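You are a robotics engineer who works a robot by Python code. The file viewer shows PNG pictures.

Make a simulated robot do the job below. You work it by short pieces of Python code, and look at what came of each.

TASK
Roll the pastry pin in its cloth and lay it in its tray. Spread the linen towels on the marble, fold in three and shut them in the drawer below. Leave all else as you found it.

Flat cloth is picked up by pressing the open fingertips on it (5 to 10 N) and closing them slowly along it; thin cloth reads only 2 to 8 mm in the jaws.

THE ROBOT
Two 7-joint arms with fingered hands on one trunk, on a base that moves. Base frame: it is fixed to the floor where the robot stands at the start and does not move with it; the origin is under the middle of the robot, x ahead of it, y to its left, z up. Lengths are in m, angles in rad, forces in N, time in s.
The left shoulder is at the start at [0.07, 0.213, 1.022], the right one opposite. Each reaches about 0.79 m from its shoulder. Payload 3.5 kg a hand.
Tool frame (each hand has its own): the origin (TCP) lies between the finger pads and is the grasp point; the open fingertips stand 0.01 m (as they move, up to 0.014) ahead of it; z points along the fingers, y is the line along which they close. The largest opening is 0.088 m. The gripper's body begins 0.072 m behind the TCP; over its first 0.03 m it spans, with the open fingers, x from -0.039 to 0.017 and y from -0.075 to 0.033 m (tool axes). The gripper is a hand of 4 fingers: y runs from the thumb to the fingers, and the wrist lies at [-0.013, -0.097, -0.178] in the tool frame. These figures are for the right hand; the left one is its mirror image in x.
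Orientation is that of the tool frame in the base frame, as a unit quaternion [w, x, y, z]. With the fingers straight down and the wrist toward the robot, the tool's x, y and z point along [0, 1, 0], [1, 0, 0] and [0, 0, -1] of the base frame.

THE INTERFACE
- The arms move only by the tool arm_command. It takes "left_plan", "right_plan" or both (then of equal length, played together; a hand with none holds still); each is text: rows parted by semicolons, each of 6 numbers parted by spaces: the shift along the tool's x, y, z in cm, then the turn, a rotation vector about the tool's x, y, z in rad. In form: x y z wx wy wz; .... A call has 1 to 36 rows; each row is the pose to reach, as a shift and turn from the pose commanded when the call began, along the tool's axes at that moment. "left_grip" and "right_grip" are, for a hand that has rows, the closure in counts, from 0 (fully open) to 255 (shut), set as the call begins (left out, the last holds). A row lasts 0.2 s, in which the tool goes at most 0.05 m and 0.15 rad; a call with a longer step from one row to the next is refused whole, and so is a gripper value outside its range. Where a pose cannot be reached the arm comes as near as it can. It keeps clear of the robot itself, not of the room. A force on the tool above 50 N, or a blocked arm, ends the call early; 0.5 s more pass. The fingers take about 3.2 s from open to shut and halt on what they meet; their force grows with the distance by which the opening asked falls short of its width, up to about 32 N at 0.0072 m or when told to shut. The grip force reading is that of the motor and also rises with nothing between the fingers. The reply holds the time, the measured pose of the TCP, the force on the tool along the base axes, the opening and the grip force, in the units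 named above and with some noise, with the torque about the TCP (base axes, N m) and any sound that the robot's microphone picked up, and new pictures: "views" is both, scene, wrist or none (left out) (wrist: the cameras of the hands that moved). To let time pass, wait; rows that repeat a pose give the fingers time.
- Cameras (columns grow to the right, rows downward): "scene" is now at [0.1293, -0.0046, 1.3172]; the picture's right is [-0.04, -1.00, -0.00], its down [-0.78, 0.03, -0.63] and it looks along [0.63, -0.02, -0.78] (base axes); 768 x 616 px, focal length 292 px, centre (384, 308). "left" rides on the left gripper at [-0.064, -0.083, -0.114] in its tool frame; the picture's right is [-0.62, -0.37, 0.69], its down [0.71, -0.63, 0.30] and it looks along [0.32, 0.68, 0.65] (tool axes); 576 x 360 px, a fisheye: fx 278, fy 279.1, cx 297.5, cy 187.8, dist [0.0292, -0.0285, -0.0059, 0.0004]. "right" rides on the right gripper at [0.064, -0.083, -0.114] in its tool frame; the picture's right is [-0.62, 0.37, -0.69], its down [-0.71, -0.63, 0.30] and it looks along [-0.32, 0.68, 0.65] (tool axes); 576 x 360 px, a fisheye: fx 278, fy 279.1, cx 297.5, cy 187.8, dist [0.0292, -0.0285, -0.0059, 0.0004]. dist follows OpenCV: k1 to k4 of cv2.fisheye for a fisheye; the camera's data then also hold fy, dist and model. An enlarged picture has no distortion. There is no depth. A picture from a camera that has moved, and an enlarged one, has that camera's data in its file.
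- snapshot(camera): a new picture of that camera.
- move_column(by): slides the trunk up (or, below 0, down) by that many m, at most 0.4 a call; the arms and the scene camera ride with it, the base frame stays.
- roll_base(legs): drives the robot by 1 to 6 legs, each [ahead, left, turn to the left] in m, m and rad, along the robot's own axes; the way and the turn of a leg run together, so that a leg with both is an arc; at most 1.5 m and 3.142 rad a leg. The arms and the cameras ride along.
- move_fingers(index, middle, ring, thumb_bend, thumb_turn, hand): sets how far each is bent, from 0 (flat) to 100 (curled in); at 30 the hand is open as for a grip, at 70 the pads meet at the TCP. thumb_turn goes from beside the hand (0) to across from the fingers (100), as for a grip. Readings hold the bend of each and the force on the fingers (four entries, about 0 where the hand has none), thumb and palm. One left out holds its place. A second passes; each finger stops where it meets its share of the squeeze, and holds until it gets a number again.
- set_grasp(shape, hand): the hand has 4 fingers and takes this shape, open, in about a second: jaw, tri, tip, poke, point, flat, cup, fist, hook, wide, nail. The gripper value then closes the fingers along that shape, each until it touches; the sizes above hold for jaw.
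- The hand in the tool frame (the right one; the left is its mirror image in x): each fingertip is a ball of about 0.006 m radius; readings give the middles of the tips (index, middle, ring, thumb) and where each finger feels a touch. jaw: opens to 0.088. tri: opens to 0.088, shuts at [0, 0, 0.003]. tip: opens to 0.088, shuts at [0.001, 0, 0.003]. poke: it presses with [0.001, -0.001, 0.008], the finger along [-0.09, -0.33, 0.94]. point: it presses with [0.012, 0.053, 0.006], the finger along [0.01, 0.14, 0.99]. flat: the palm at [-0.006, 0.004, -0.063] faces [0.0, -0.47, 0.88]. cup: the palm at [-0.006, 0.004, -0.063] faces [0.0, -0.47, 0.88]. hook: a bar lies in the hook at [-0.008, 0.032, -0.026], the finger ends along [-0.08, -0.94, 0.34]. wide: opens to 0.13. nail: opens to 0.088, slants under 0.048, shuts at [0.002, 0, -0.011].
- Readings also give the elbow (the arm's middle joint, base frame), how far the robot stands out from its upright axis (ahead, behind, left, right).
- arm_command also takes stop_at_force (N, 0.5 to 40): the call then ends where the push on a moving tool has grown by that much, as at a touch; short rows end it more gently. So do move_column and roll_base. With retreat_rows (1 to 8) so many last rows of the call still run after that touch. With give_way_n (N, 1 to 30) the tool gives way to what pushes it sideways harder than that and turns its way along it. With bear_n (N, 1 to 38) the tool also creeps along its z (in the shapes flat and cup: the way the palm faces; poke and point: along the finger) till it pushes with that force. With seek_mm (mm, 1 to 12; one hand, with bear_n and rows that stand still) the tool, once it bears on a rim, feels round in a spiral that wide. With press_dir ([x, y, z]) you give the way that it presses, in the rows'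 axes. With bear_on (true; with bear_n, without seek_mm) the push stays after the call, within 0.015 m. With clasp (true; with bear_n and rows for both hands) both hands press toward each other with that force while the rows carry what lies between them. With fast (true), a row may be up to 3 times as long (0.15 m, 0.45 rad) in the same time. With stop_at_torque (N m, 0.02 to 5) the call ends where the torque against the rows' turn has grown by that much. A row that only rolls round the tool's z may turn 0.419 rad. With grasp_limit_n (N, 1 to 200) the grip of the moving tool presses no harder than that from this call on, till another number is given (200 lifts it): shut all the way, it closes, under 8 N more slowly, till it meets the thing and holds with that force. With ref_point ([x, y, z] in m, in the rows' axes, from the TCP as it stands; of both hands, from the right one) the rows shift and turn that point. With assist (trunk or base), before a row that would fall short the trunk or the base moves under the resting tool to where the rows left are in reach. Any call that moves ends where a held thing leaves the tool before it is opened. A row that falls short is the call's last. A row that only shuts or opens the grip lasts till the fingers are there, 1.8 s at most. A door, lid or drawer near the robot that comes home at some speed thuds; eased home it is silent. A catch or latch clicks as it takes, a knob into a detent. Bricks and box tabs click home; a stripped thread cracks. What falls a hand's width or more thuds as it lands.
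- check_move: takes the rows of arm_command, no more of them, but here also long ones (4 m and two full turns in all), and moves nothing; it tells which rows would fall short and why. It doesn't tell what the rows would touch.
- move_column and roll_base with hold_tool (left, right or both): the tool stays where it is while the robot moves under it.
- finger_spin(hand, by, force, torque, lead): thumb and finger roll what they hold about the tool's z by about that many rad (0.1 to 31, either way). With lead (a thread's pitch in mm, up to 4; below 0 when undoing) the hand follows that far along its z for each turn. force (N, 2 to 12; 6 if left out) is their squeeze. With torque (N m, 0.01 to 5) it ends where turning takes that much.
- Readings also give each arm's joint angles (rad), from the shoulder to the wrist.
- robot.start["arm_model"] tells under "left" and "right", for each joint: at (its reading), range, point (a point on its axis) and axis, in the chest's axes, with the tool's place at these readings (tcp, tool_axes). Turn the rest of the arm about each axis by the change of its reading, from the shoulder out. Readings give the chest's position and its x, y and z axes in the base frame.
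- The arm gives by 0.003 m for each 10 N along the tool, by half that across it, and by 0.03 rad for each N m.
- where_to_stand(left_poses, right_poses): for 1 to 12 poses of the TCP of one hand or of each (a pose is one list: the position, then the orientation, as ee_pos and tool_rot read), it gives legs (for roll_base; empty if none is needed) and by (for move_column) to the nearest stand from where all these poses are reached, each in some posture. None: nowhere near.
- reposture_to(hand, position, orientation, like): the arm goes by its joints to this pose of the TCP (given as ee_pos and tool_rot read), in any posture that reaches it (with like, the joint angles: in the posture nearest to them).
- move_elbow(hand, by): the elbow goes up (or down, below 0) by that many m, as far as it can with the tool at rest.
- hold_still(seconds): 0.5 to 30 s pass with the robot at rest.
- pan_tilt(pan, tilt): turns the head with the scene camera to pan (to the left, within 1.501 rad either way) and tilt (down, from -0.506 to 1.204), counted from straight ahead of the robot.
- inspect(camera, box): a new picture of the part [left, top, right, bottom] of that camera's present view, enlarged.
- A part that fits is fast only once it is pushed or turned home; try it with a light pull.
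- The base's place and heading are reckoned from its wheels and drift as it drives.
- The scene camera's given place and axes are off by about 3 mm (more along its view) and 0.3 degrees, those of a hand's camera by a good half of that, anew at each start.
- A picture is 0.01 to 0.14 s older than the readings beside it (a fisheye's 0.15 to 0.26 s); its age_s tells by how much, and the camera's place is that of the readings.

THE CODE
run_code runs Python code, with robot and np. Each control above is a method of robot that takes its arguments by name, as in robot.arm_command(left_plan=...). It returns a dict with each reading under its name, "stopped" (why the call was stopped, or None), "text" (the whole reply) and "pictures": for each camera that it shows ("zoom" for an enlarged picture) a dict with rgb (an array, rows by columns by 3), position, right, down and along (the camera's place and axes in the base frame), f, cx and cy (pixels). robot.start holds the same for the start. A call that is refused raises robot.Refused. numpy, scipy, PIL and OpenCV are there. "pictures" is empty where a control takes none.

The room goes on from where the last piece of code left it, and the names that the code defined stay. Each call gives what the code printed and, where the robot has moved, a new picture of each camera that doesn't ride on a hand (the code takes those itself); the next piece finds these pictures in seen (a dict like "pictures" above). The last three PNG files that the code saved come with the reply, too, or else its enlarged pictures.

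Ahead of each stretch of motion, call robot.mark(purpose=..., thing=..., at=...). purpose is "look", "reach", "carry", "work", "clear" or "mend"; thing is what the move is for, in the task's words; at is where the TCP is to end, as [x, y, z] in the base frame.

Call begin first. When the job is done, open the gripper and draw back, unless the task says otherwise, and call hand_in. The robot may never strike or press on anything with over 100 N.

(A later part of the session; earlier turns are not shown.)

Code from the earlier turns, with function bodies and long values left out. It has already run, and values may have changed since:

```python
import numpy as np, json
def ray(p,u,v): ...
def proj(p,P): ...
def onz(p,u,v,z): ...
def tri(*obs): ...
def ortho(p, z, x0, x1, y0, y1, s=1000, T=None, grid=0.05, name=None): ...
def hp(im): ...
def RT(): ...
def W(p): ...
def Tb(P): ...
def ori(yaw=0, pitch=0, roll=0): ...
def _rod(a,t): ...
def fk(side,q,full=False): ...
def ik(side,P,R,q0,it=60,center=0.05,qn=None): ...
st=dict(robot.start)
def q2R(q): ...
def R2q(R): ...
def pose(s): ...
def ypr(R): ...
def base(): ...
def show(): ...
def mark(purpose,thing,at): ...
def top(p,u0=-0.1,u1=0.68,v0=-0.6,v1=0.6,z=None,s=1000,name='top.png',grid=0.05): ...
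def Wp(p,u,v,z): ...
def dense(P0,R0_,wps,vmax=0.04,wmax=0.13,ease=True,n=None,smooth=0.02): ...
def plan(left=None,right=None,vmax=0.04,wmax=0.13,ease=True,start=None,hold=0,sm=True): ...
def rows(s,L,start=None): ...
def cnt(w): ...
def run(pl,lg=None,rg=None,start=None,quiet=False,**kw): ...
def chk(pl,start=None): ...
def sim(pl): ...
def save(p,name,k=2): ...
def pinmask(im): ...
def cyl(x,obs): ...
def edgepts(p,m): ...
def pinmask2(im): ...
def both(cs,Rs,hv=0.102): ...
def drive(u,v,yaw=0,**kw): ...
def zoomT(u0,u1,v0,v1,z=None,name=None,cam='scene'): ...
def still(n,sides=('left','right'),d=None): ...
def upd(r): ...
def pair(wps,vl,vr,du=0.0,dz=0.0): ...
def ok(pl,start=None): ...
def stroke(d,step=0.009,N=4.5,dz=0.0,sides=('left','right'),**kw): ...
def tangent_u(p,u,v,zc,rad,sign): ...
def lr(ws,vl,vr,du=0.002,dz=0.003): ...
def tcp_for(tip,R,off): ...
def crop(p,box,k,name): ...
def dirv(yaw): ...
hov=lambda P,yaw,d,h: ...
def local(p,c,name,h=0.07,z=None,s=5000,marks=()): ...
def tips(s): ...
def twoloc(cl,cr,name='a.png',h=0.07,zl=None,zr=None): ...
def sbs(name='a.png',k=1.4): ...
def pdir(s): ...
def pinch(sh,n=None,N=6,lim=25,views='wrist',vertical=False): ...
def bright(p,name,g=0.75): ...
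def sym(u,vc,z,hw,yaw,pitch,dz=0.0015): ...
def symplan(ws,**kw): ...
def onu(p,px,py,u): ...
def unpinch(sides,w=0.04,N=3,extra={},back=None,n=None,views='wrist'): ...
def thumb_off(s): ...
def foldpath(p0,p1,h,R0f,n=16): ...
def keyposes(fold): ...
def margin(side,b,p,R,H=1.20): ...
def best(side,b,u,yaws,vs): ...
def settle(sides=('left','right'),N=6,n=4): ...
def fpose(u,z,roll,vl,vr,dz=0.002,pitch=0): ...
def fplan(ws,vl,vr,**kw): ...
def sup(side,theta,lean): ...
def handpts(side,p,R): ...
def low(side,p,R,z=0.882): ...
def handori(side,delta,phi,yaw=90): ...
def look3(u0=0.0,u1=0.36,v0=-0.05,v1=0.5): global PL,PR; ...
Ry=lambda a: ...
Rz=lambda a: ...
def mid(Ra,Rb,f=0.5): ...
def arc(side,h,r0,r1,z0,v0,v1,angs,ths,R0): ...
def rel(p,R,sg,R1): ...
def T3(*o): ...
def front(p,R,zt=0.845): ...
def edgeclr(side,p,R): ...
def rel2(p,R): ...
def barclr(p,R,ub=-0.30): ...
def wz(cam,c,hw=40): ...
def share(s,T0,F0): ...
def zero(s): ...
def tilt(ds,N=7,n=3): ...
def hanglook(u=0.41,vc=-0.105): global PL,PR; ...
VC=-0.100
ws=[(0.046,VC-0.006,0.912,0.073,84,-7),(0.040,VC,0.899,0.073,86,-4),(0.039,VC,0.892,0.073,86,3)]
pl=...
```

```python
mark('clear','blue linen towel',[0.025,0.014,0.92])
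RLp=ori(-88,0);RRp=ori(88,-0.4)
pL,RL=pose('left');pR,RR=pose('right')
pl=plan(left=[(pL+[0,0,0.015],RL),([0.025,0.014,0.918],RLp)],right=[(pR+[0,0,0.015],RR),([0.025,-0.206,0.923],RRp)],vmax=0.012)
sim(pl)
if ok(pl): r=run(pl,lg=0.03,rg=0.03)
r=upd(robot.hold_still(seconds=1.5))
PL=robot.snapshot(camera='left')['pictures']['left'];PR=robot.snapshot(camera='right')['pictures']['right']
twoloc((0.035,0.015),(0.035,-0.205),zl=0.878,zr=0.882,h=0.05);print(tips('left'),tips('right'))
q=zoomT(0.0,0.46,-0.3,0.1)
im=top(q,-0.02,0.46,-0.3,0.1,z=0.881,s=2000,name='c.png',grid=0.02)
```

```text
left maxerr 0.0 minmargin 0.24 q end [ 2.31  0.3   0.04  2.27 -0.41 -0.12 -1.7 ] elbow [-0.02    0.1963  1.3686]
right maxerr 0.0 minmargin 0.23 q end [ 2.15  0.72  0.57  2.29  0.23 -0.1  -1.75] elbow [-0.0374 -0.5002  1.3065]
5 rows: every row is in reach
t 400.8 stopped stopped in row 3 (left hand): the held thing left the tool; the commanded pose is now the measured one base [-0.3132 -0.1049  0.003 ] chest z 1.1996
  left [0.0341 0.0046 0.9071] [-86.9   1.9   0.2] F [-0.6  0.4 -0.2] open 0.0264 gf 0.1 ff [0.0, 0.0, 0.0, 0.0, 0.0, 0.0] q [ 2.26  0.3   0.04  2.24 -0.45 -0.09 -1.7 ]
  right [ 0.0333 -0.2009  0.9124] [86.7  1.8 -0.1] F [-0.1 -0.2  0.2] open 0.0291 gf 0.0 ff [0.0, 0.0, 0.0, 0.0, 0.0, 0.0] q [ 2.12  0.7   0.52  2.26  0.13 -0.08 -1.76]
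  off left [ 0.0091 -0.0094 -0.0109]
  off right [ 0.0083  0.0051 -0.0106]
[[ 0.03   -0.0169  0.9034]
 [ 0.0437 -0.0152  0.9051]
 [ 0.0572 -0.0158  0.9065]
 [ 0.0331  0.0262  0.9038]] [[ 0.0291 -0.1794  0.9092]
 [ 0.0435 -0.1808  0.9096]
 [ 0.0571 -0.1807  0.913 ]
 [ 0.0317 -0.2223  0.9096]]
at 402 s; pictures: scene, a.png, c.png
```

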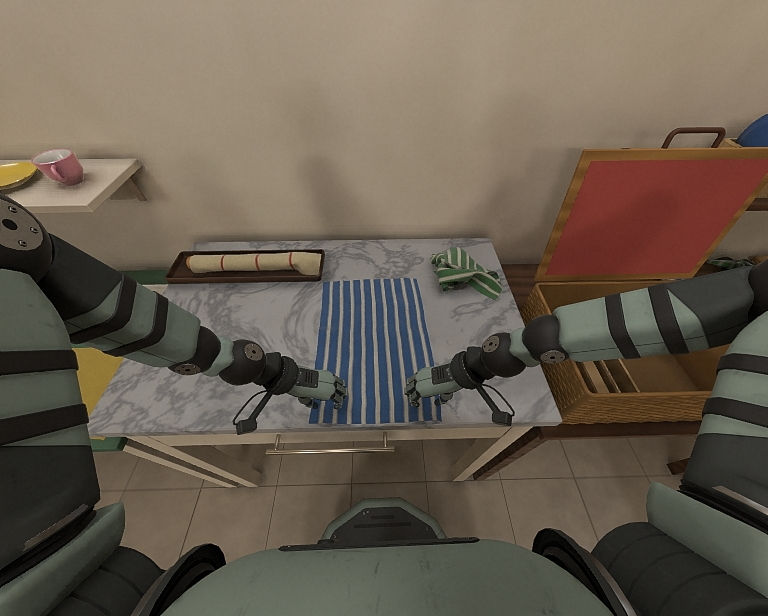

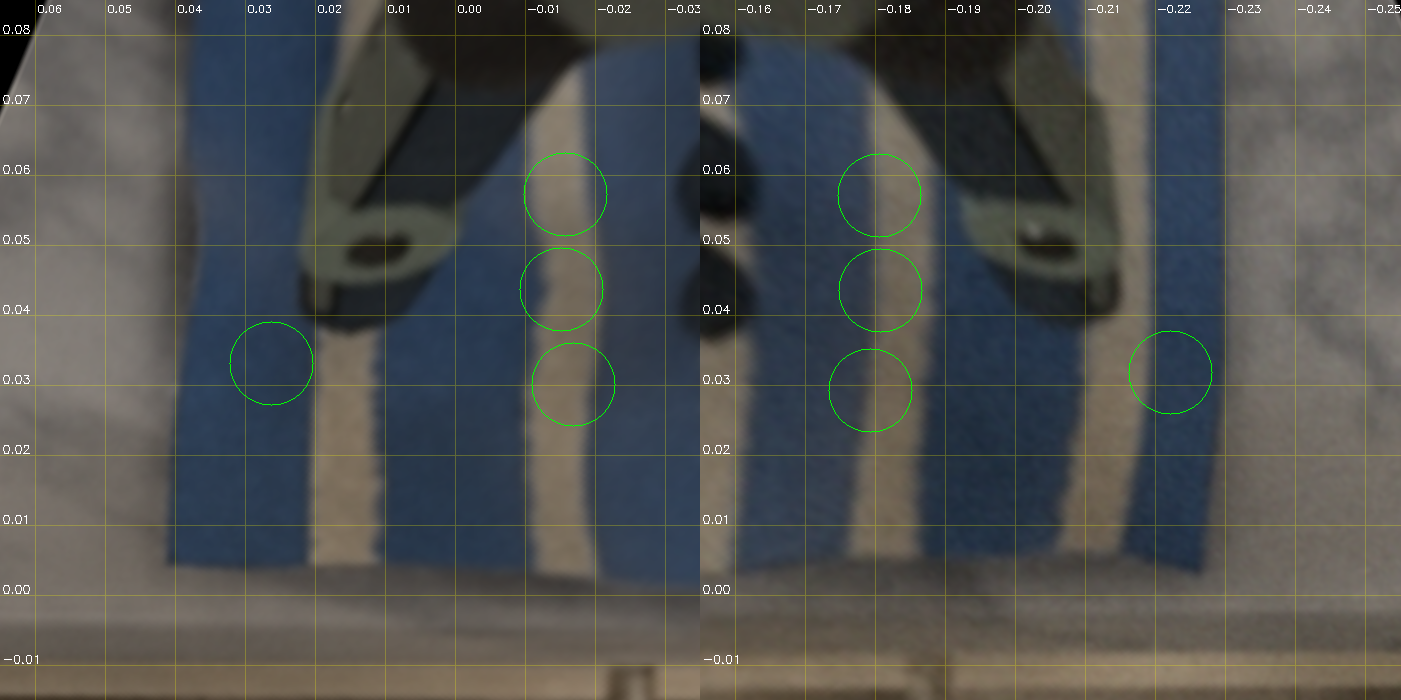

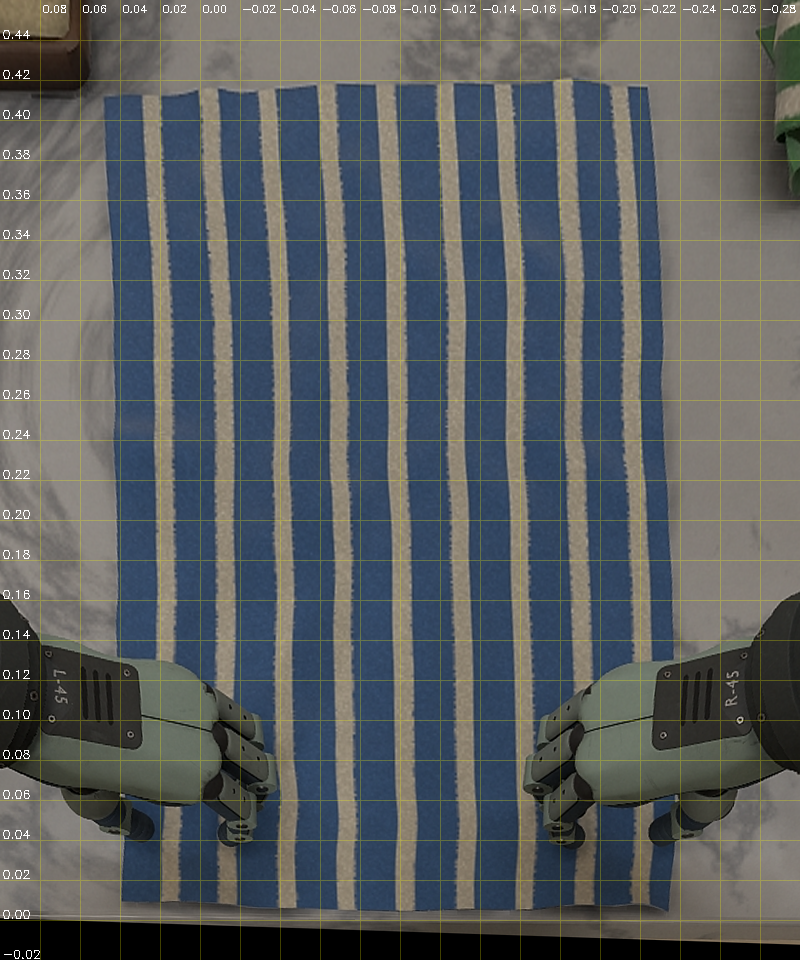

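```python
RLp=ori(-88,0);RRp=ori(88,-0.4)
mark('reach','blue linen towel',[0.021,0.011,0.888])
pl=plan(left=[([0.0215,0.011,0.901],RLp),([0.0215,0.011,0.894],RLp)],right=[([0.0215,-0.197,0.907],RRp),([0.0215,-0.197,0.900],RRp)],vmax=0.01)
sim(pl)
if ok(pl):
    r=run(pl,quiet=True,lg=0.031,rg=0.031);ZL_=zero('left');ZR_=zero('right')
    settle(N=7,n=5);print(share('left',*ZL_),share('right',*ZR_))
```

```text
left maxerr 0.0 minmargin 0.26 q end [ 2.22  0.29  0.05  2.25 -0.42 -0.07 -1.73] elbow [-0.0038  0.1934  1.3474]
right maxerr 0.0 minmargin 0.24 q end [ 2.07  0.67  0.56  2.27  0.17 -0.03 -1.77] elbow [-0.0204 -0.4881  1.2933]
4 rows: every row is in reach
t 405.4 stopped None base [-0.3132 -0.1049  0.003 ] chest z 1.1996
  left [0.0217 0.0122 0.8882] [-87.8  -0.    0.3] F [-0.6  1.7  9. ] open 0.0313 gf 0.0 ff [0.1, 0.0, 0.0, 0.0, 0.0, 0.0] q [ 2.2   0.29  0.03  2.25 -0.44 -0.05 -1.75]
  right [ 0.0214 -0.1947  0.8935] [88.   0.1  0. ] F [ 0.4 -0.7  7.2] open 0.0323 gf 0.0 ff [0.0, 0.0, 0.1, 0.0, 0.0, 0.1] q [ 2.06  0.64  0.53  2.26  0.12 -0.01 -1.77]
{'F': 9.3, 'fingers': 2.2, 'thumb': 7.1, 'ty': -0.007, 'fy': -1.5} {'F': 7.1, 'fingers': 6.1, 'thumb': 1.0, 'ty': 0.054, 'fy': -0.6}
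at 405 s; pictures: scene
```

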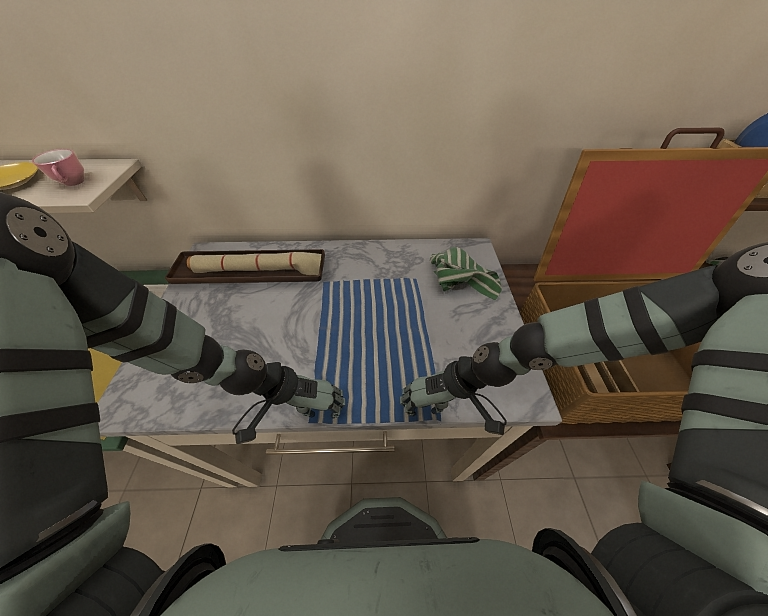

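```python
def pinch2(sh,tl={},N=7,lim=22):
    w=max(st[s+'_opening'] for s in sh);n=int(np.ceil(w/0.0055));a={}
    for s,d in sh.items():
        R=pose(s)[1];y=R[:,1].copy();y[2]=0;y/=np.linalg.norm(y);e=R.T@y;t=np.radians(tl.get(s,0))
        a[s+'_plan']='; '.join(' '.join(f'{x:.3f}' for x in 100*d*min(1,(i+1)/n)*e)+f' {t:.4f} 0 0' for i in range(n+2));a[s+'_grip']=255
    r=upd(robot.arm_command(**a,bear_n=N,grasp_limit_n=lim));show();return r
pinch2({'left':0.0155,'right':0.0155},{'left':0.5,'right':-0.1})
pL,RL=pose('left');pR,RR=pose('right')
def supo(side,de,ph,yw=0): return Rz(yw if side=='left' else -yw)@handori(side,de,ph)
def f1path(side,p0,h,v1,spec,zoff):
    out=[];r0=h-p0[0]
    for a,dr,de,ph,yw in spec:
        r=r0+dr;out.append(([h-r*np.cos(np.radians(a)),p0[1]+(v1-p0[1])*min(1,a/90),0.884+zoff+r*np.sin(np.radians(a))],supo(side,de,ph,yw)))
    return out
spec=[(14,0,59,8,1),(35,-0.002,54,30,0),(62,-0.003,48,58,0),(90,-0.004,44,85,2),(120,-0.004,42,110,5),(145,-0.004,42,125,8),(160,-0.004,42,132,8)]
WL=f1path('left',pL,0.144,pL[1]+0.001,spec,0.0);WR=f1path('right',pR,0.144,pR[1]-0.001,spec,0.004)
pl=plan(left=WL,right=WR,vmax=0.016,wmax=0.11);sim(pl);ok(pl)
print(min(low('left',p,R)[1] for p,R in pl['left'][2:]),WL[-1][0],WR[-1][0])
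mark('work','blue linen towel',WL[-1][0])
r=run(plan(left=WL[:1],right=WR[:1],vmax=0.01))
look3(0.0,0.46,-0.3,0.1)
```

```text
t 407.5 stopped None base [-0.3132 -0.1049  0.003 ] chest z 1.1995
  left [ 0.0228 -0.0025  0.8885] [-87.8  -0.5   0.1] F [0. 1. 6.] open 0.0 gf 22.5 ff [0.0, 0.1, 0.0, 0.0, 0.0, 0.0] q [ 2.2   0.25  0.08  2.24 -0.42 -0.02 -1.69]
  right [ 0.0217 -0.1779  0.8938] [87.9 -0.1 -0. ] F [-0.4 -0.1 10.1] open 0.0 gf 19.9 ff [0.1, 0.0, 0.0, 0.0, 0.1, 0.0] q [ 2.04  0.59  0.56  2.25  0.12  0.01 -1.72]
left maxerr 0.0 minmargin 0.27 q end [ 1.8   0.53  0.61  1.35 -0.03 -0.53  0.58] elbow [0.0129 0.2457 1.237 ]
right maxerr 0.0 minmargin 0.26 q end [ 1.64  0.61  1.04  1.35  0.38 -0.46  0.35] elbow [ 0.011  -0.465   1.2045]
26 rows: every row is in reach
0.013 [np.float64(0.25417284415365426), np.float64(-0.0015281095958183115), np.float64(0.9240996358963793)] [np.float64(0.2552033874073452), np.float64(-0.17893847784779077), np.float64(0.9284747229658468)]
t 409.5 stopped None base [-0.3132 -0.1049  0.003 ] chest z 1.1997
  left [ 0.0259 -0.0033  0.9111] [-82.6   2.1  -4.2] F [-0.5  0.3 -0.5] open 0.0 gf 22.0 ff [0.0, 0.0, 0.1, 0.0, 0.0, 0.0] q [ 2.26  0.3   0.06  2.25 -0.44 -0.09 -1.59]
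  right [ 0.0252 -0.1801  0.9151] [82.4  2.2  4.1] F [-0.1 -0.2  0. ] open 0.0 gf 21.9 ff [0.0, 0.0, 0.0, 0.1, 0.1, 0.0] q [ 2.09  0.65  0.56  2.26  0.12 -0.04 -1.61]
  off right [-0.     -0.002  -0.0025]
at 409 s; pictures: scene, z.png, w.png
```

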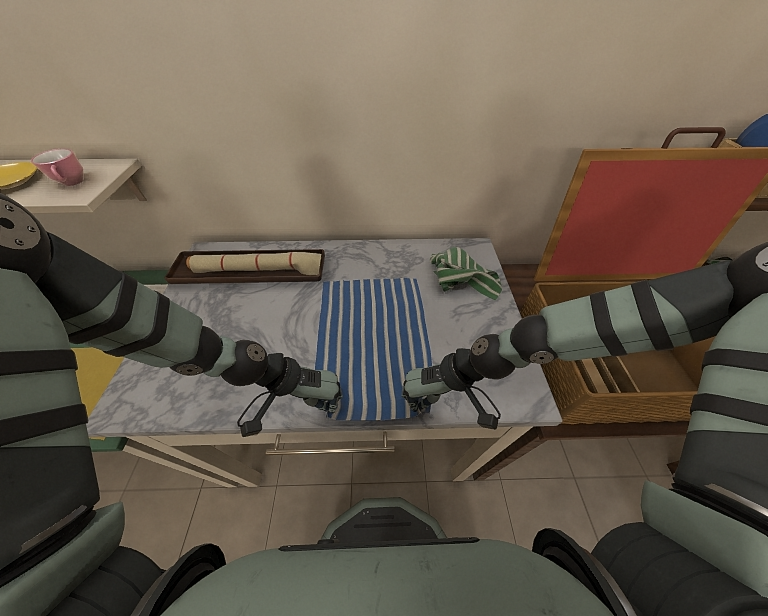

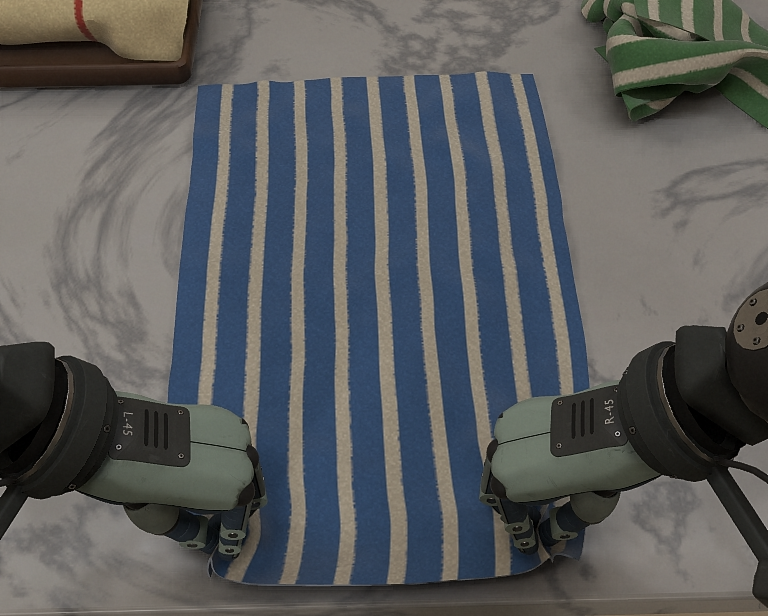

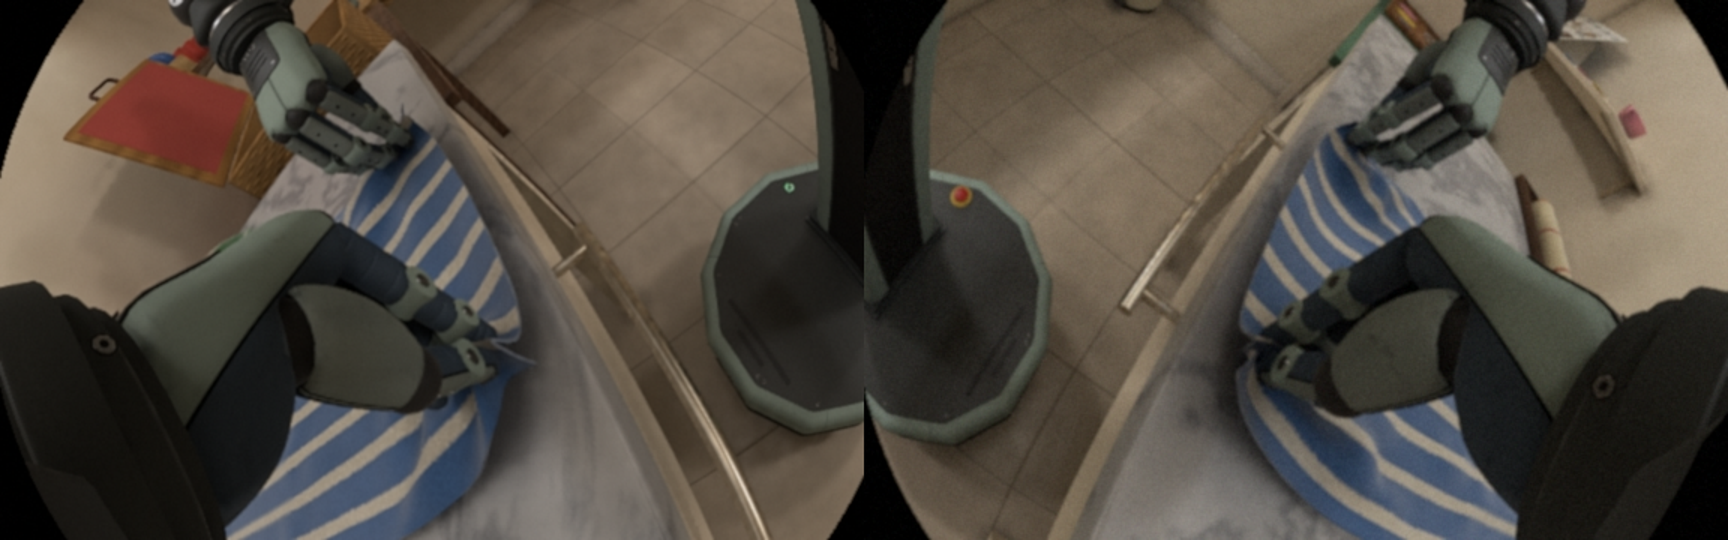

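```python
WL=f1path('left',pL,0.144,pL[1]+0.005,spec,0.0);WR=f1path('right',pR,0.144,pR[1]-0.001,spec,0.004)
pl=plan(left=WL[1:],right=WR[1:],vmax=0.017,wmax=0.115)
if ok(pl): r=run(pl)
look3(0.05,0.46,-0.3,0.1)
```

```text
23 rows: every row is in reach
t 414.3 stopped None base [-0.3132 -0.1049  0.003 ] chest z 1.1996
  left [0.2543 0.0041 0.924 ] [ 61.7 -65.2 -33.4] F [-1.2  0.1 -0.7] open 0.0 gf 22.2 ff [0.1, 0.0, 0.0, 0.1, 0.0, 0.0] q [ 1.86  0.5   0.47  1.38 -0.18 -0.52  0.67]
  right [ 0.2561 -0.1791  0.9275] [-61.4 -64.8  33.4] F [-0.5 -0.2  0.1] open 0.0 gf 21.8 ff [0.1, 0.0, 0.0, 0.1, 0.0, 0.0] q [ 1.73  0.58  0.87  1.4   0.23 -0.45  0.46]
at 414 s; pictures: scene, z.png, w.png
```

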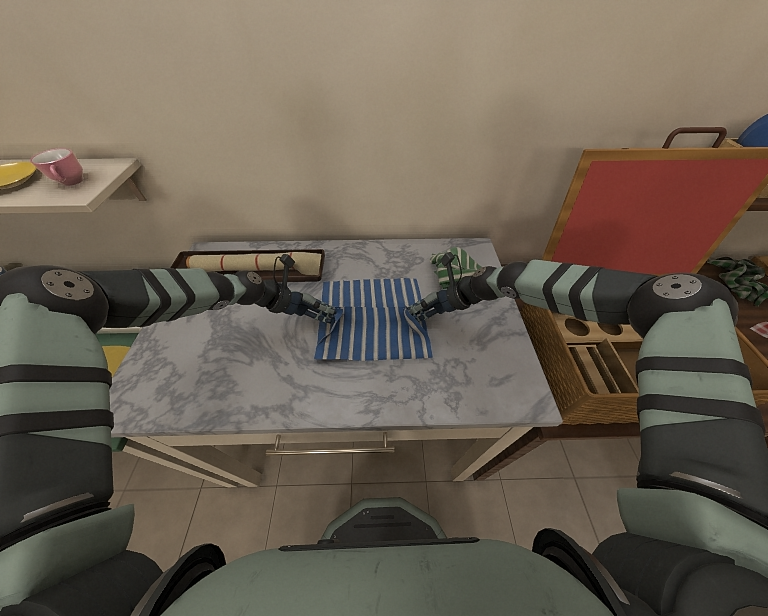

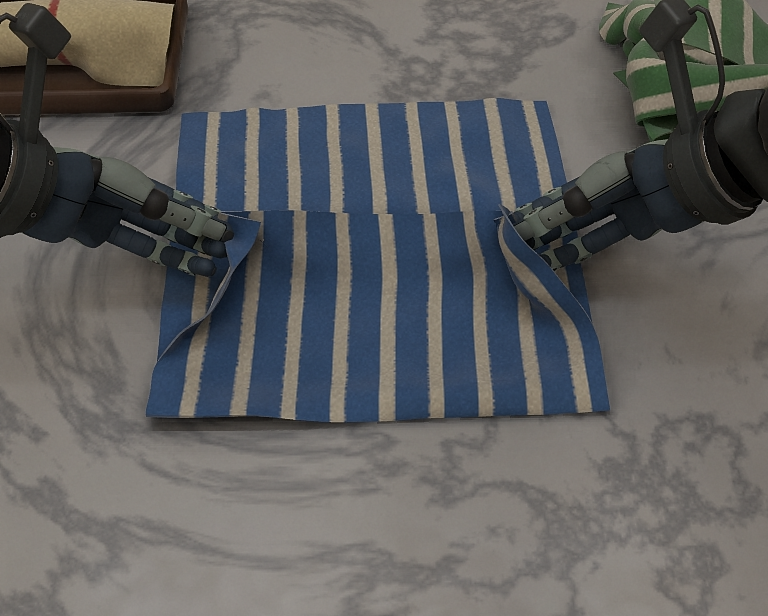

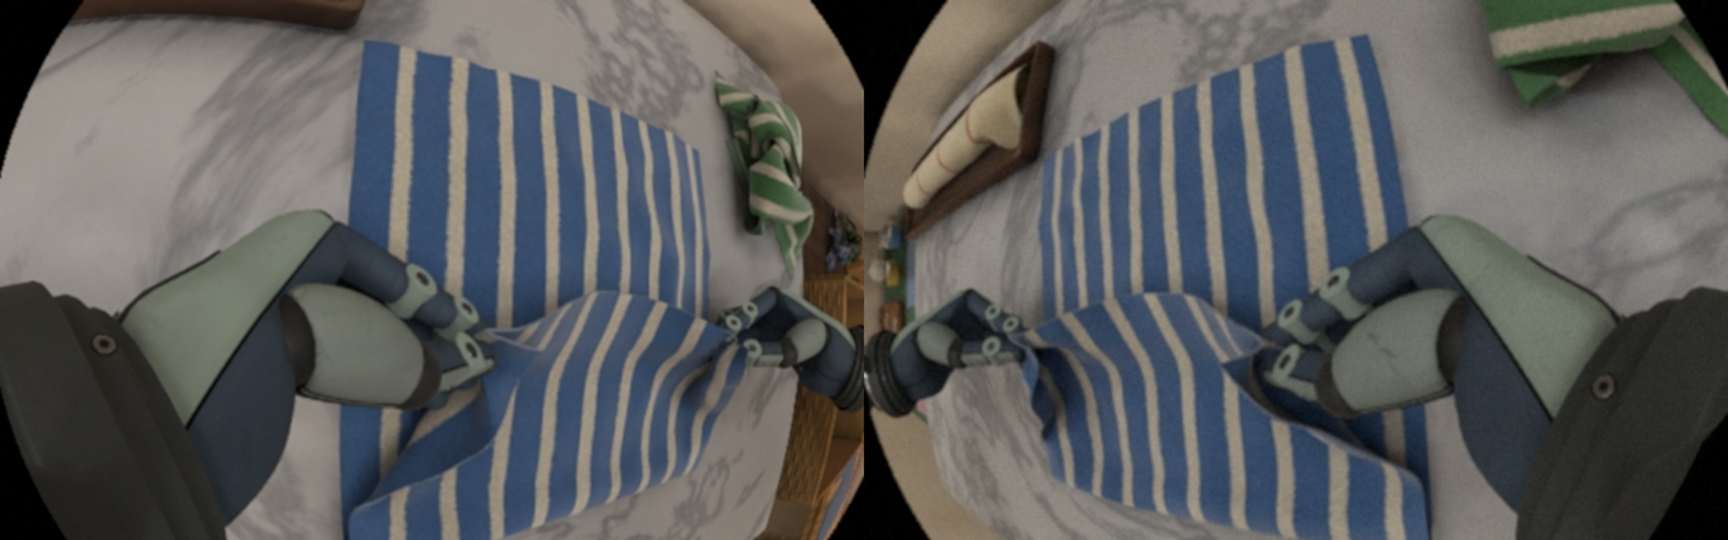

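```python
pL,RL=pose('left');pR,RR=pose('right')
mark('clear','blue linen towel',pL+[0.015,0.06,0.02])
def rel3(p,R,sg):
    return [(p+np.array([0.001*i,sg*0.0008*i,-0.0005*i]),R) for i in range(1,4)]+[(p+np.array(d)*[1,sg,1],R) for d in([0.005,0.009,-0.001],[0.007,0.02,0.0],[0.009,0.035,0.003],[0.011,0.05,0.008],[0.012,0.060,0.016],[0.012,0.064,0.022])]
pl={'left':rel3(pL,RL,1),'right':rel3(pR,RR,-1)}
if ok(pl): r=run(pl,lg=0.03,rg=0.03)
look3(0.05,0.46,-0.3,0.1)
q=zoomT(0.1,0.46,-0.3,0.1)
im=top(q,0.1,0.46,-0.3,0.1,z=0.882,s=2400,name='c.png',grid=0.02)
```

```text
9 rows: every row is in reach
t 416.7 stopped None base [-0.3132 -0.1049  0.003 ] chest z 1.1996
  left [0.2659 0.0686 0.9463] [ 61.5 -65.  -33.5] F [-0.9  0.1 -0.8] open 0.0311 gf 0.0 ff [0.0, 0.0, 0.0, 0.0, 0.1, 0.0] q [ 1.89  0.59  0.42  1.27 -0.21 -0.69  0.64]
  right [ 0.2678 -0.2435  0.95  ] [-61.4 -64.6  33.4] F [-0.3 -0.2  0. ] open 0.0303 gf 0.1 ff [0.1, 0.0, 0.0, 0.0, 0.1, 0.0] q [ 1.8   0.67  0.82  1.33  0.24 -0.61  0.39]
at 417 s; pictures: scene, z.png, w.png, c.png
```

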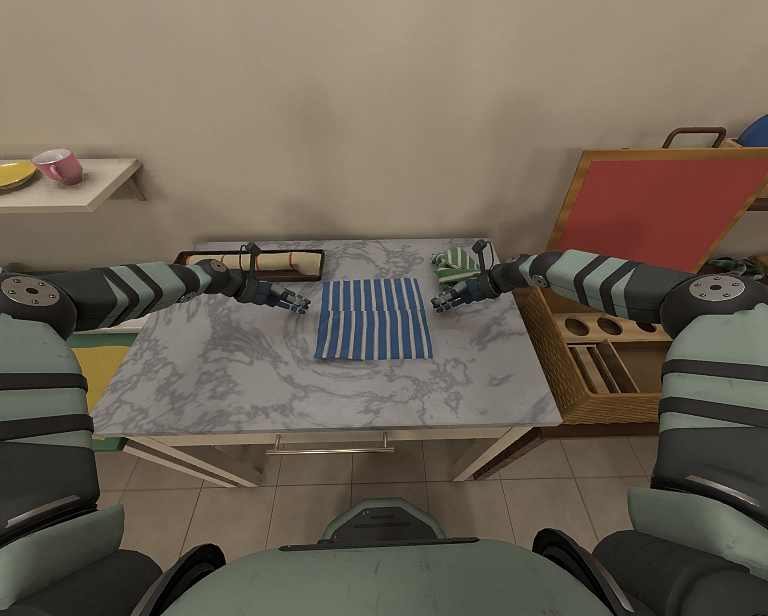

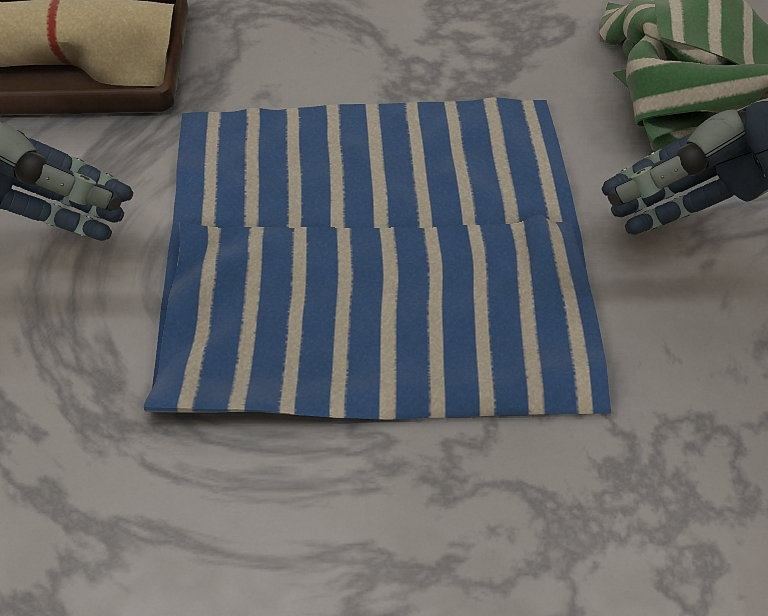

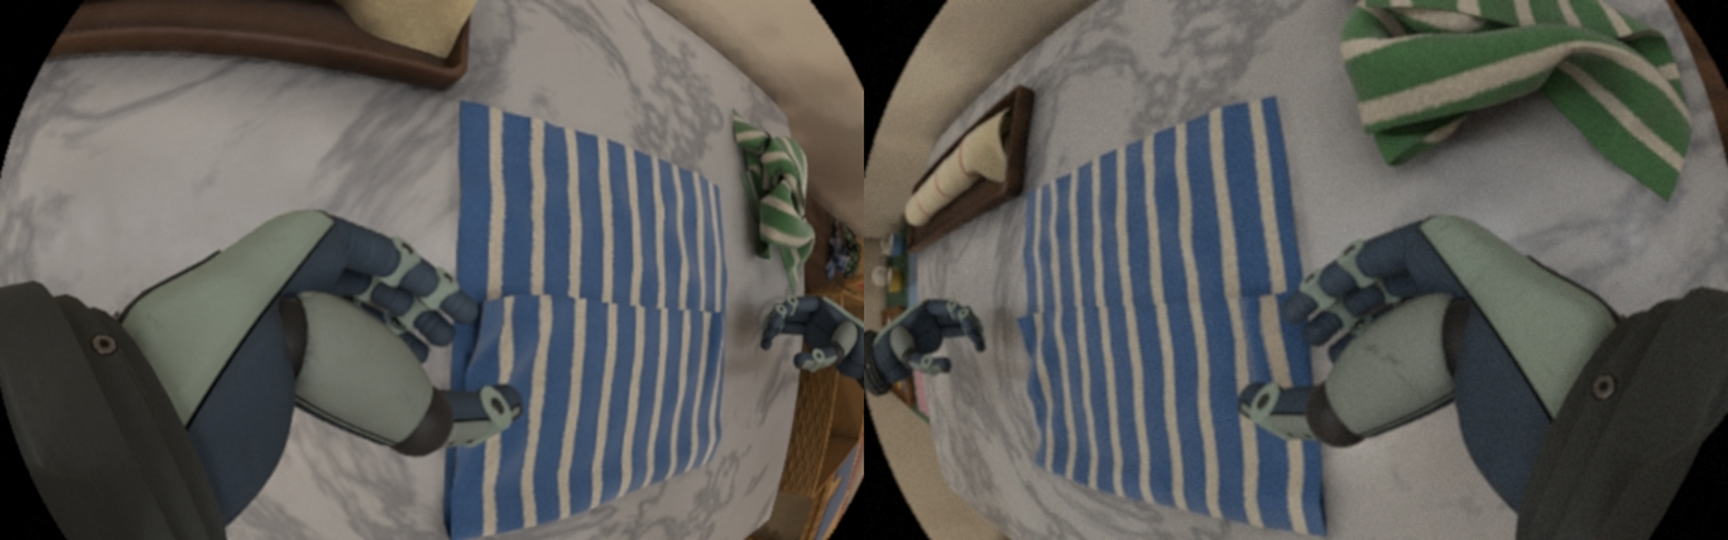

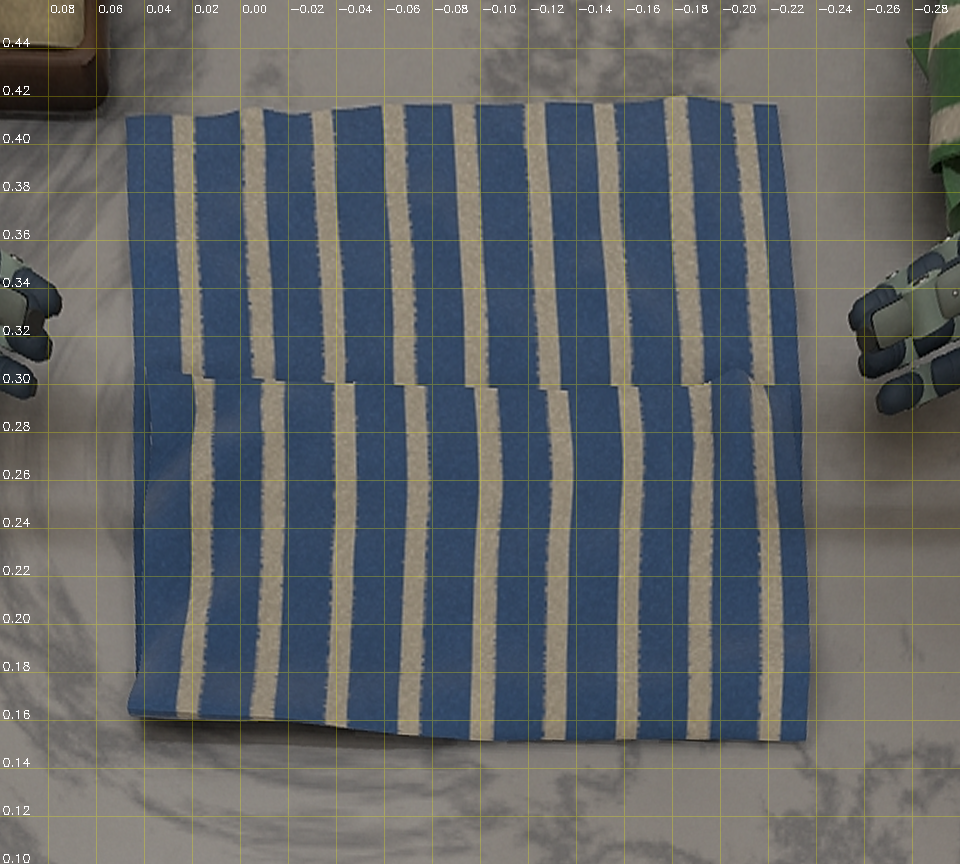

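```python
for bu in(-0.215,-0.23,-0.245):
  B=(bu,-0.095,0)
  for H in(1.2,):
    print(bu,H,'pinch',[ (yw,round(float(margin('left',B,[0.398,0.005,0.889],ori(-yw,0),H=H)[0]),2),round(float(margin('right',B,[0.403,-0.18,0.893],ori(yw,0),H=H)[0]),2)) for yw in(88,78)])
    print('   end',[(th,le,round(float(margin('left',B,[0.206,0.0,0.928],Ry(-th)@ori(-85,le),H=H)[0]),2)) for th in(55,62,70) for le in(0,12)])
```

```text
-0.215 1.2 pinch [(88, 0.58, 0.55), (78, 0.61, 0.58)]
   end [(55, 0, -0.19), (55, 12, -0.06), (62, 0, -0.72), (62, 12, -0.38), (70, 0, -1.18), (70, 12, -0.73)]
-0.23 1.2 pinch [(88, 0.52, 0.43), (78, 0.58, 0.55)]
   end [(55, 0, 0.0), (55, 12, 0.04), (62, 0, -0.5), (62, 12, -0.25), (70, 0, -0.99), (70, 12, -0.59)]
-0.245 1.2 pinch [(88, -0.02, -0.06), (78, 0.54, 0.48)]
   end [(55, 0, 0.12), (55, 12, 0.12), (62, 0, -0.3), (62, 12, -0.12), (70, 0, -0.81), (70, 12, -0.45)]
at 417 s; pictures: none, as the robot has not moved
```

```python
RLp=ori(-84,-0.3);RRp=ori(84,-0.2)
pL,RL=pose('left');pR,RR=pose('right')
mark('reach','blue linen towel',[0.398,0.018,0.915])
pl=plan(left=[([0.28,0.05,0.955],mid(RL,RLp,0.5)),([0.312,0.016,0.922],RLp)],right=[([0.28,-0.225,0.96],mid(RR,RRp,0.5)),([0.317,-0.196,0.927],RRp)],vmax=0.02,wmax=0.14)
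sim(pl)
if ok(pl):
    r=run(pl,lg=0.031,rg=0.031,quiet=True);drive(-0.228,-0.102,0);show()
PL=robot.snapshot(camera='left')['pictures']['left'];PR=robot.snapshot(camera='right')['pictures']['right']
twoloc((0.39,0.015),(0.395,-0.195),zl=0.878,zr=0.882,h=0.05);print(tips('left'),tips('right'))
```

```text
left maxerr 0.0 minmargin 0.5 q end [ 1.63  0.16  0.27  0.55 -0.69 -0.99 -1.01] elbow [0.0484 0.1481 1.1884]
right maxerr 0.0 minmargin 0.54 q end [ 1.68  0.14  0.4   0.64 -0.43 -0.99 -1.19] elbow [ 0.0515 -0.3455  1.2041]
19 rows: every row is in reach
t 423.5 stopped None base [-0.2285 -0.1022 -0.003 ] chest z 1.1989
  left [0.3983 0.0167 0.9222] [-84.1   0.   -0.2] F [-0.5  0.8 -0.1] open 0.0311 gf 0.1 ff [0.0, 0.0, 0.0, 0.0, 0.0, 0.0] q [ 1.57  0.15  0.21  0.42 -0.89 -1.   -0.82]
  right [ 0.4027 -0.1948  0.9265] [83.9  0.   0.4] F [ 0.2 -0.3 -0.1] open 0.0303 gf 0.2 ff [0.1, 0.1, 0.1, 0.0, 0.0, 0.1] q [ 1.69  0.14  0.38  0.67 -0.47 -0.97 -1.16]
[[ 0.396  -0.0046  0.9183]
 [ 0.4092 -0.0034  0.9188]
 [ 0.4232 -0.0029  0.9225]
 [ 0.3958  0.0388  0.9205]] [[ 0.4004 -0.1735  0.9239]
 [ 0.4147 -0.1743  0.9233]
 [ 0.429  -0.1758  0.9258]
 [ 0.4002 -0.2164  0.9237]]
at 423 s; pictures: scene, a.png
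```

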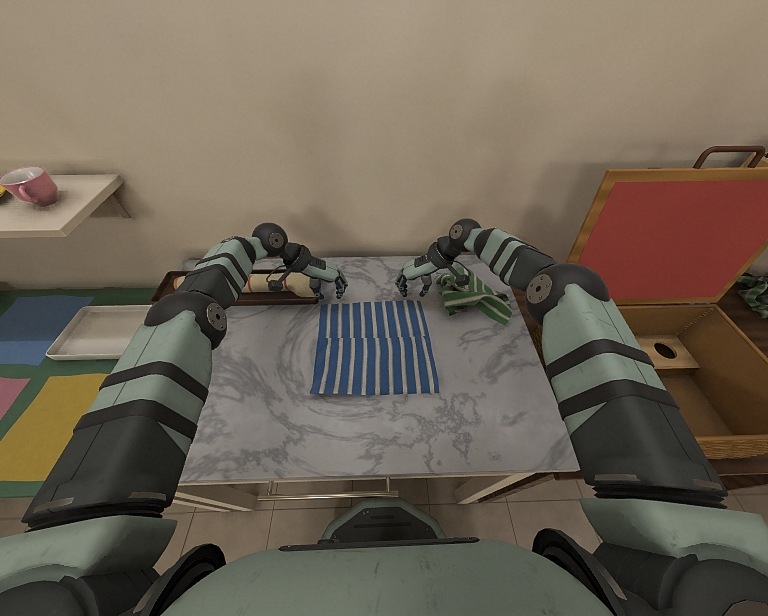

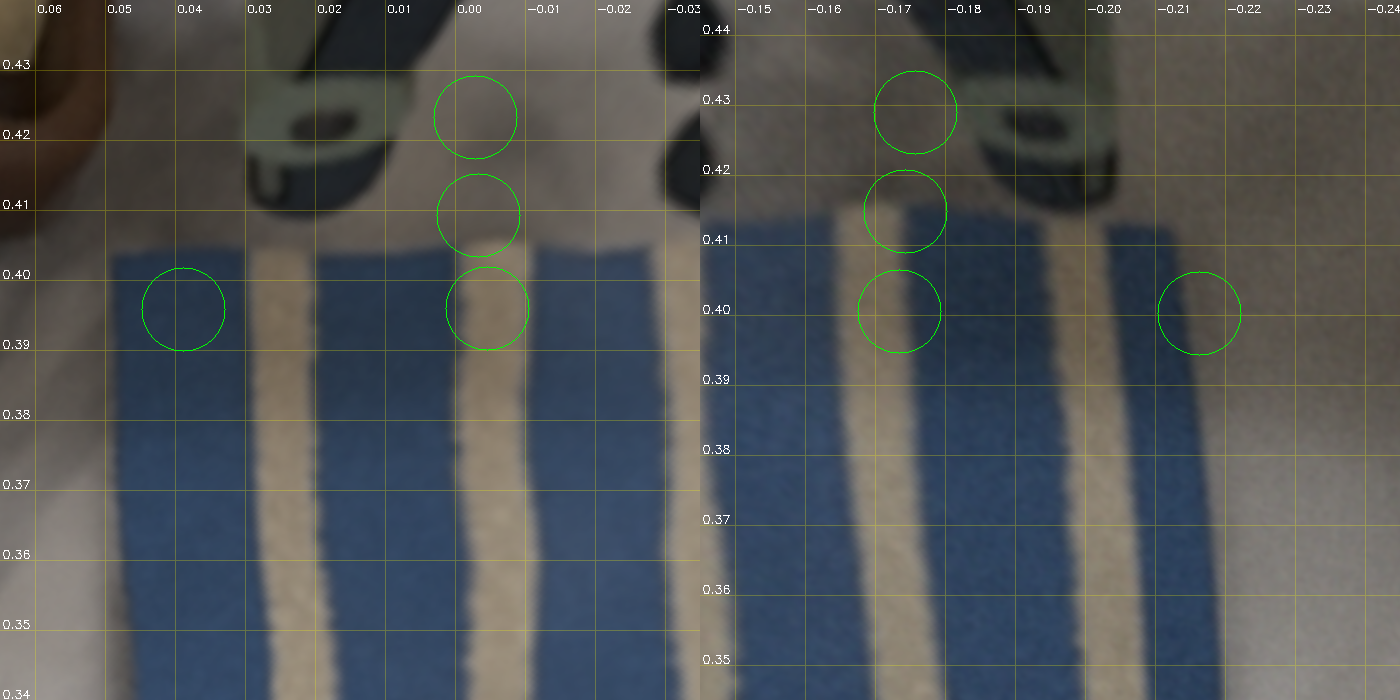

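```python
pl=plan(left=[([0.3915,0.017,0.905],RLp),([0.3915,0.017,0.894],RLp)],right=[([0.4005,-0.183,0.911],RRp),([0.4005,-0.183,0.900],RRp)],vmax=0.011)
r=run(pl,quiet=True);ZL_=zero('left');ZR_=zero('right')
settle(N=7,n=5);a,b=share('left',*ZL_),share('right',*ZR_);print(a,b)
tl=lambda x:float(np.clip((0.6-x['fingers']/max(x['F'],1))*1.3,-0.5,0.9))
print(tl(a),tl(b))
pinch2({'left':0.0155,'right':0.0155},{'left':tl(a),'right':tl(b)})
pL,RL=pose('left');pR,RR=pose('right')
def f2pt(p0,h,a,r,v,z0,th,le,sg): return ([h+r*np.cos(np.radians(a)),v,z0+r*np.sin(np.radians(a))],Ry(-th)@ori(-sg*85,le))
hL,hR=0.284,0.290
mark('work','blue linen towel',[0.205,pL[1],0.928])
r=run(plan(left=[f2pt(pL,hL,14,pL[0]-hL,pL[1],0.886,4,0,1)],right=[f2pt(pR,hR,14,pR[0]-hR,pR[1],0.891,4,0,-1)],vmax=0.01))
```

```text
t 426.6 stopped None base [-0.2285 -0.1022 -0.003 ] chest z 1.1991
  left [0.3906 0.0166 0.8862] [-84.2  -0.2   0.2] F [-0.7  0.7  8.8] open 0.0318 gf 0.0 ff [0.0, 0.0, 0.0, 0.0, 0.0, 0.1] q [ 1.5   0.14  0.19  0.4  -0.86 -0.94 -0.87]
  right [ 0.4002 -0.1828  0.8943] [83.8  0.2 -0.2] F [ 1.2 -0.9  7.2] open 0.0313 gf 0.0 ff [0.0, 0.0, 0.0, 0.1, 0.1, 0.1] q [ 1.6   0.1   0.39  0.59 -0.45 -0.94 -1.18]
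{'F': 9.1, 'fingers': 6.7, 'thumb': 2.4, 'ty': -0.046, 'fy': -0.5} {'F': 7.2, 'fingers': 3.2, 'thumb': 4.0, 'ty': 0.024, 'fy': -0.3}
-0.17714285714285724 0.20222222222222216
t 428.7 stopped None base [-0.2285 -0.1022 -0.003 ] chest z 1.1989
  left [0.3928 0.0006 0.887 ] [-84.2  -0.    0.2] F [-1.2  1.7  7.2] open 0.0 gf 21.9 ff [0.1, 0.0, 0.0, 0.0, 0.1, 0.0] q [ 1.5   0.11  0.2   0.4  -0.84 -0.94 -0.87]
  right [ 0.4016 -0.1677  0.8949] [83.9 -0.4 -0.2] F [-0.7  0.8  6.8] open 0.0 gf 22.5 ff [0.0, 0.0, 0.0, 0.1, 0.0, 0.1] q [ 1.58  0.06  0.4   0.56 -0.42 -0.96 -1.17]
t 430.3 stopped None base [-0.2285 -0.1022 -0.003 ] chest z 1.1988
  left [0.39   0.0017 0.9081] [-84.6   0.4   3.6] F [-0.5  0.4 -0.4] open 0.0 gf 22.1 ff [0.1, 0.1, 0.0, 0.0, 0.0, 0.0] q [ 1.66  0.06 -0.12  0.61 -1.04 -0.63 -0.75]
  right [ 0.3981 -0.1681  0.9137] [84.8  0.2 -3.6] F [-0.5 -0.2 -0.1] open 0.0 gf 22.1 ff [0.0, 0.0, 0.0, 0.0, 0.1, 0.1] q [ 1.74  0.09  0.3   0.8  -0.49 -0.79 -1.17]
  off left [ 0.0004  0.0011 -0.0042]
  off right [-0.0002 -0.0004 -0.0043]
at 430 s; pictures: scene
```

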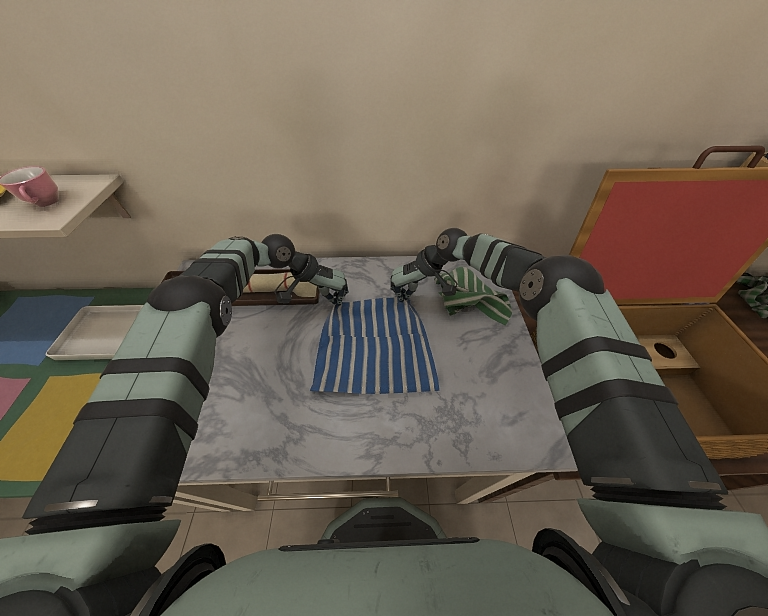

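```python
vl,vr=pL[1]-0.003,pR[1]-0.007
wl=[f2pt(pL,hL,a,r_,v,0.886,th,le,1) for a,r_,v,th,le in((35,0.106,pL[1],14,0),(56,0.103,vl+0.001,26,2),(75,0.100,vl,36,4))]
wr=[f2pt(pR,hR,a,r_,v,0.890,th,le,-1) for a,r_,v,th,le in((35,0.108,pR[1]-0.003,14,0),(56,0.105,vr+0.001,26,2),(75,0.102,vr,36,4))]
pl=plan(left=wl,right=wr,vmax=0.016,wmax=0.11)
if ok(pl):
    r=run(pl);drive(-0.283,-0.102,0);show()
    wl=[f2pt(pL,hL,a,r_,vl,0.886,th,le,1) for a,r_,th,le in((128,0.097,52,7),(152,0.094,62,10))]
    wr=[f2pt(pR,hR,a,r_,vr,0.890,th,le,-1) for a,r_,th,le in((128,0.099,52,7),(152,0.096,62,10))]
    pl=plan(left=wl,right=wr,vmax=0.014,wmax=0.10);sim(pl);print(wl[-1][0],wr[-1][0],min(low('left',p,R)[1] for p,R in pl['left']))
    if ok(pl) and min(st['left_grasp_force'],st['right_grasp_force'])>15: r=run(pl)
look3(0.05,0.46,-0.3,0.1)
```

```text
9 rows: every row is in reach
t 433.1 stopped None base [-0.2285 -0.1022 -0.003 ] chest z 1.1987
  left [ 0.3094 -0.0029  0.9817] [-84.2   7.2  36.1] F [-0.7  0.6 -0.8] open 0.0 gf 21.4 ff [0.1, 0.1, 0.1, 0.0, 0.0, 0.1] q [ 2.22 -0.18 -0.38  1.89 -1.14  0.3  -1.65]
  right [ 0.3178 -0.1753  0.9885] [ 84.1   7.5 -35.9] F [-0.1 -0.  -0.2] open 0.0 gf 21.9 ff [0.0, 0.1, 0.0, 0.1, 0.1, 0.1] q [ 2.29  0.12  0.05  1.9  -0.66  0.17 -1.75]
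t 434.7 stopped None base [-0.2861 -0.1046 -0.001 ] chest z 1.1986
  left [ 0.2525 -0.0017  0.9824] [-84.    7.2  36.2] F [-0.8  0.4 -1.1] open 0.0 gf 21.8 ff [0.0, 0.1, 0.1, 0.1, 0.1, 0.1] q [ 2.22 -0.18 -0.38  1.88 -1.14  0.3  -1.65]
  right [ 0.261  -0.1744  0.9894] [ 84.2   7.5 -35.9] F [-0.3 -0.2  0.1] open 0.0 gf 21.9 ff [0.1, 0.0, 0.0, 0.0, 0.0, 0.1] q [ 2.29  0.12  0.05  1.9  -0.66  0.17 -1.74]
left maxerr 0.0 minmargin 0.11 q end [ 1.82  0.46  0.08  2.06 -1.18  0.38 -2.89] elbow [0.0469 0.2416 1.2369]
right maxerr 0.0 minmargin 0.14 q end [ 1.83  0.38  0.11  2.06 -1.18  0.46 -2.86] elbow [ 0.0582 -0.4207  1.2411]
[np.float64(0.20100292627126082), np.float64(-0.002412968357860437), np.float64(0.9301303269018737)] [np.float64(0.20523703108554298), np.float64(-0.1746614822723237), np.float64(0.9350692700274456)] 0.012
8 rows: every row is in reach
t 437.1 stopped None base [-0.2859 -0.1046 -0.001 ] chest z 1.1993
  left [ 0.2022 -0.0022  0.9296] [-79.7  19.1  61.4] F [-0.8  0.4 -0.8] open 0.0 gf 21.7 ff [0.0, 0.0, 0.0, 0.0, 0.1, 0.0] q [ 1.83  0.31 -0.07  2.05 -1.37  0.44 -2.86]
  right [ 0.2067 -0.1745  0.9347] [ 79.4  19.5 -61.7] F [ 0.1 -0.1  0.3] open 0.0 gf 21.5 ff [0.1, 0.1, 0.1, 0.1, 0.0, 0.1] q [ 1.83  0.32  0.06  2.06 -1.26  0.49 -2.86]
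at 437 s; pictures: scene, z.png, w.png
```

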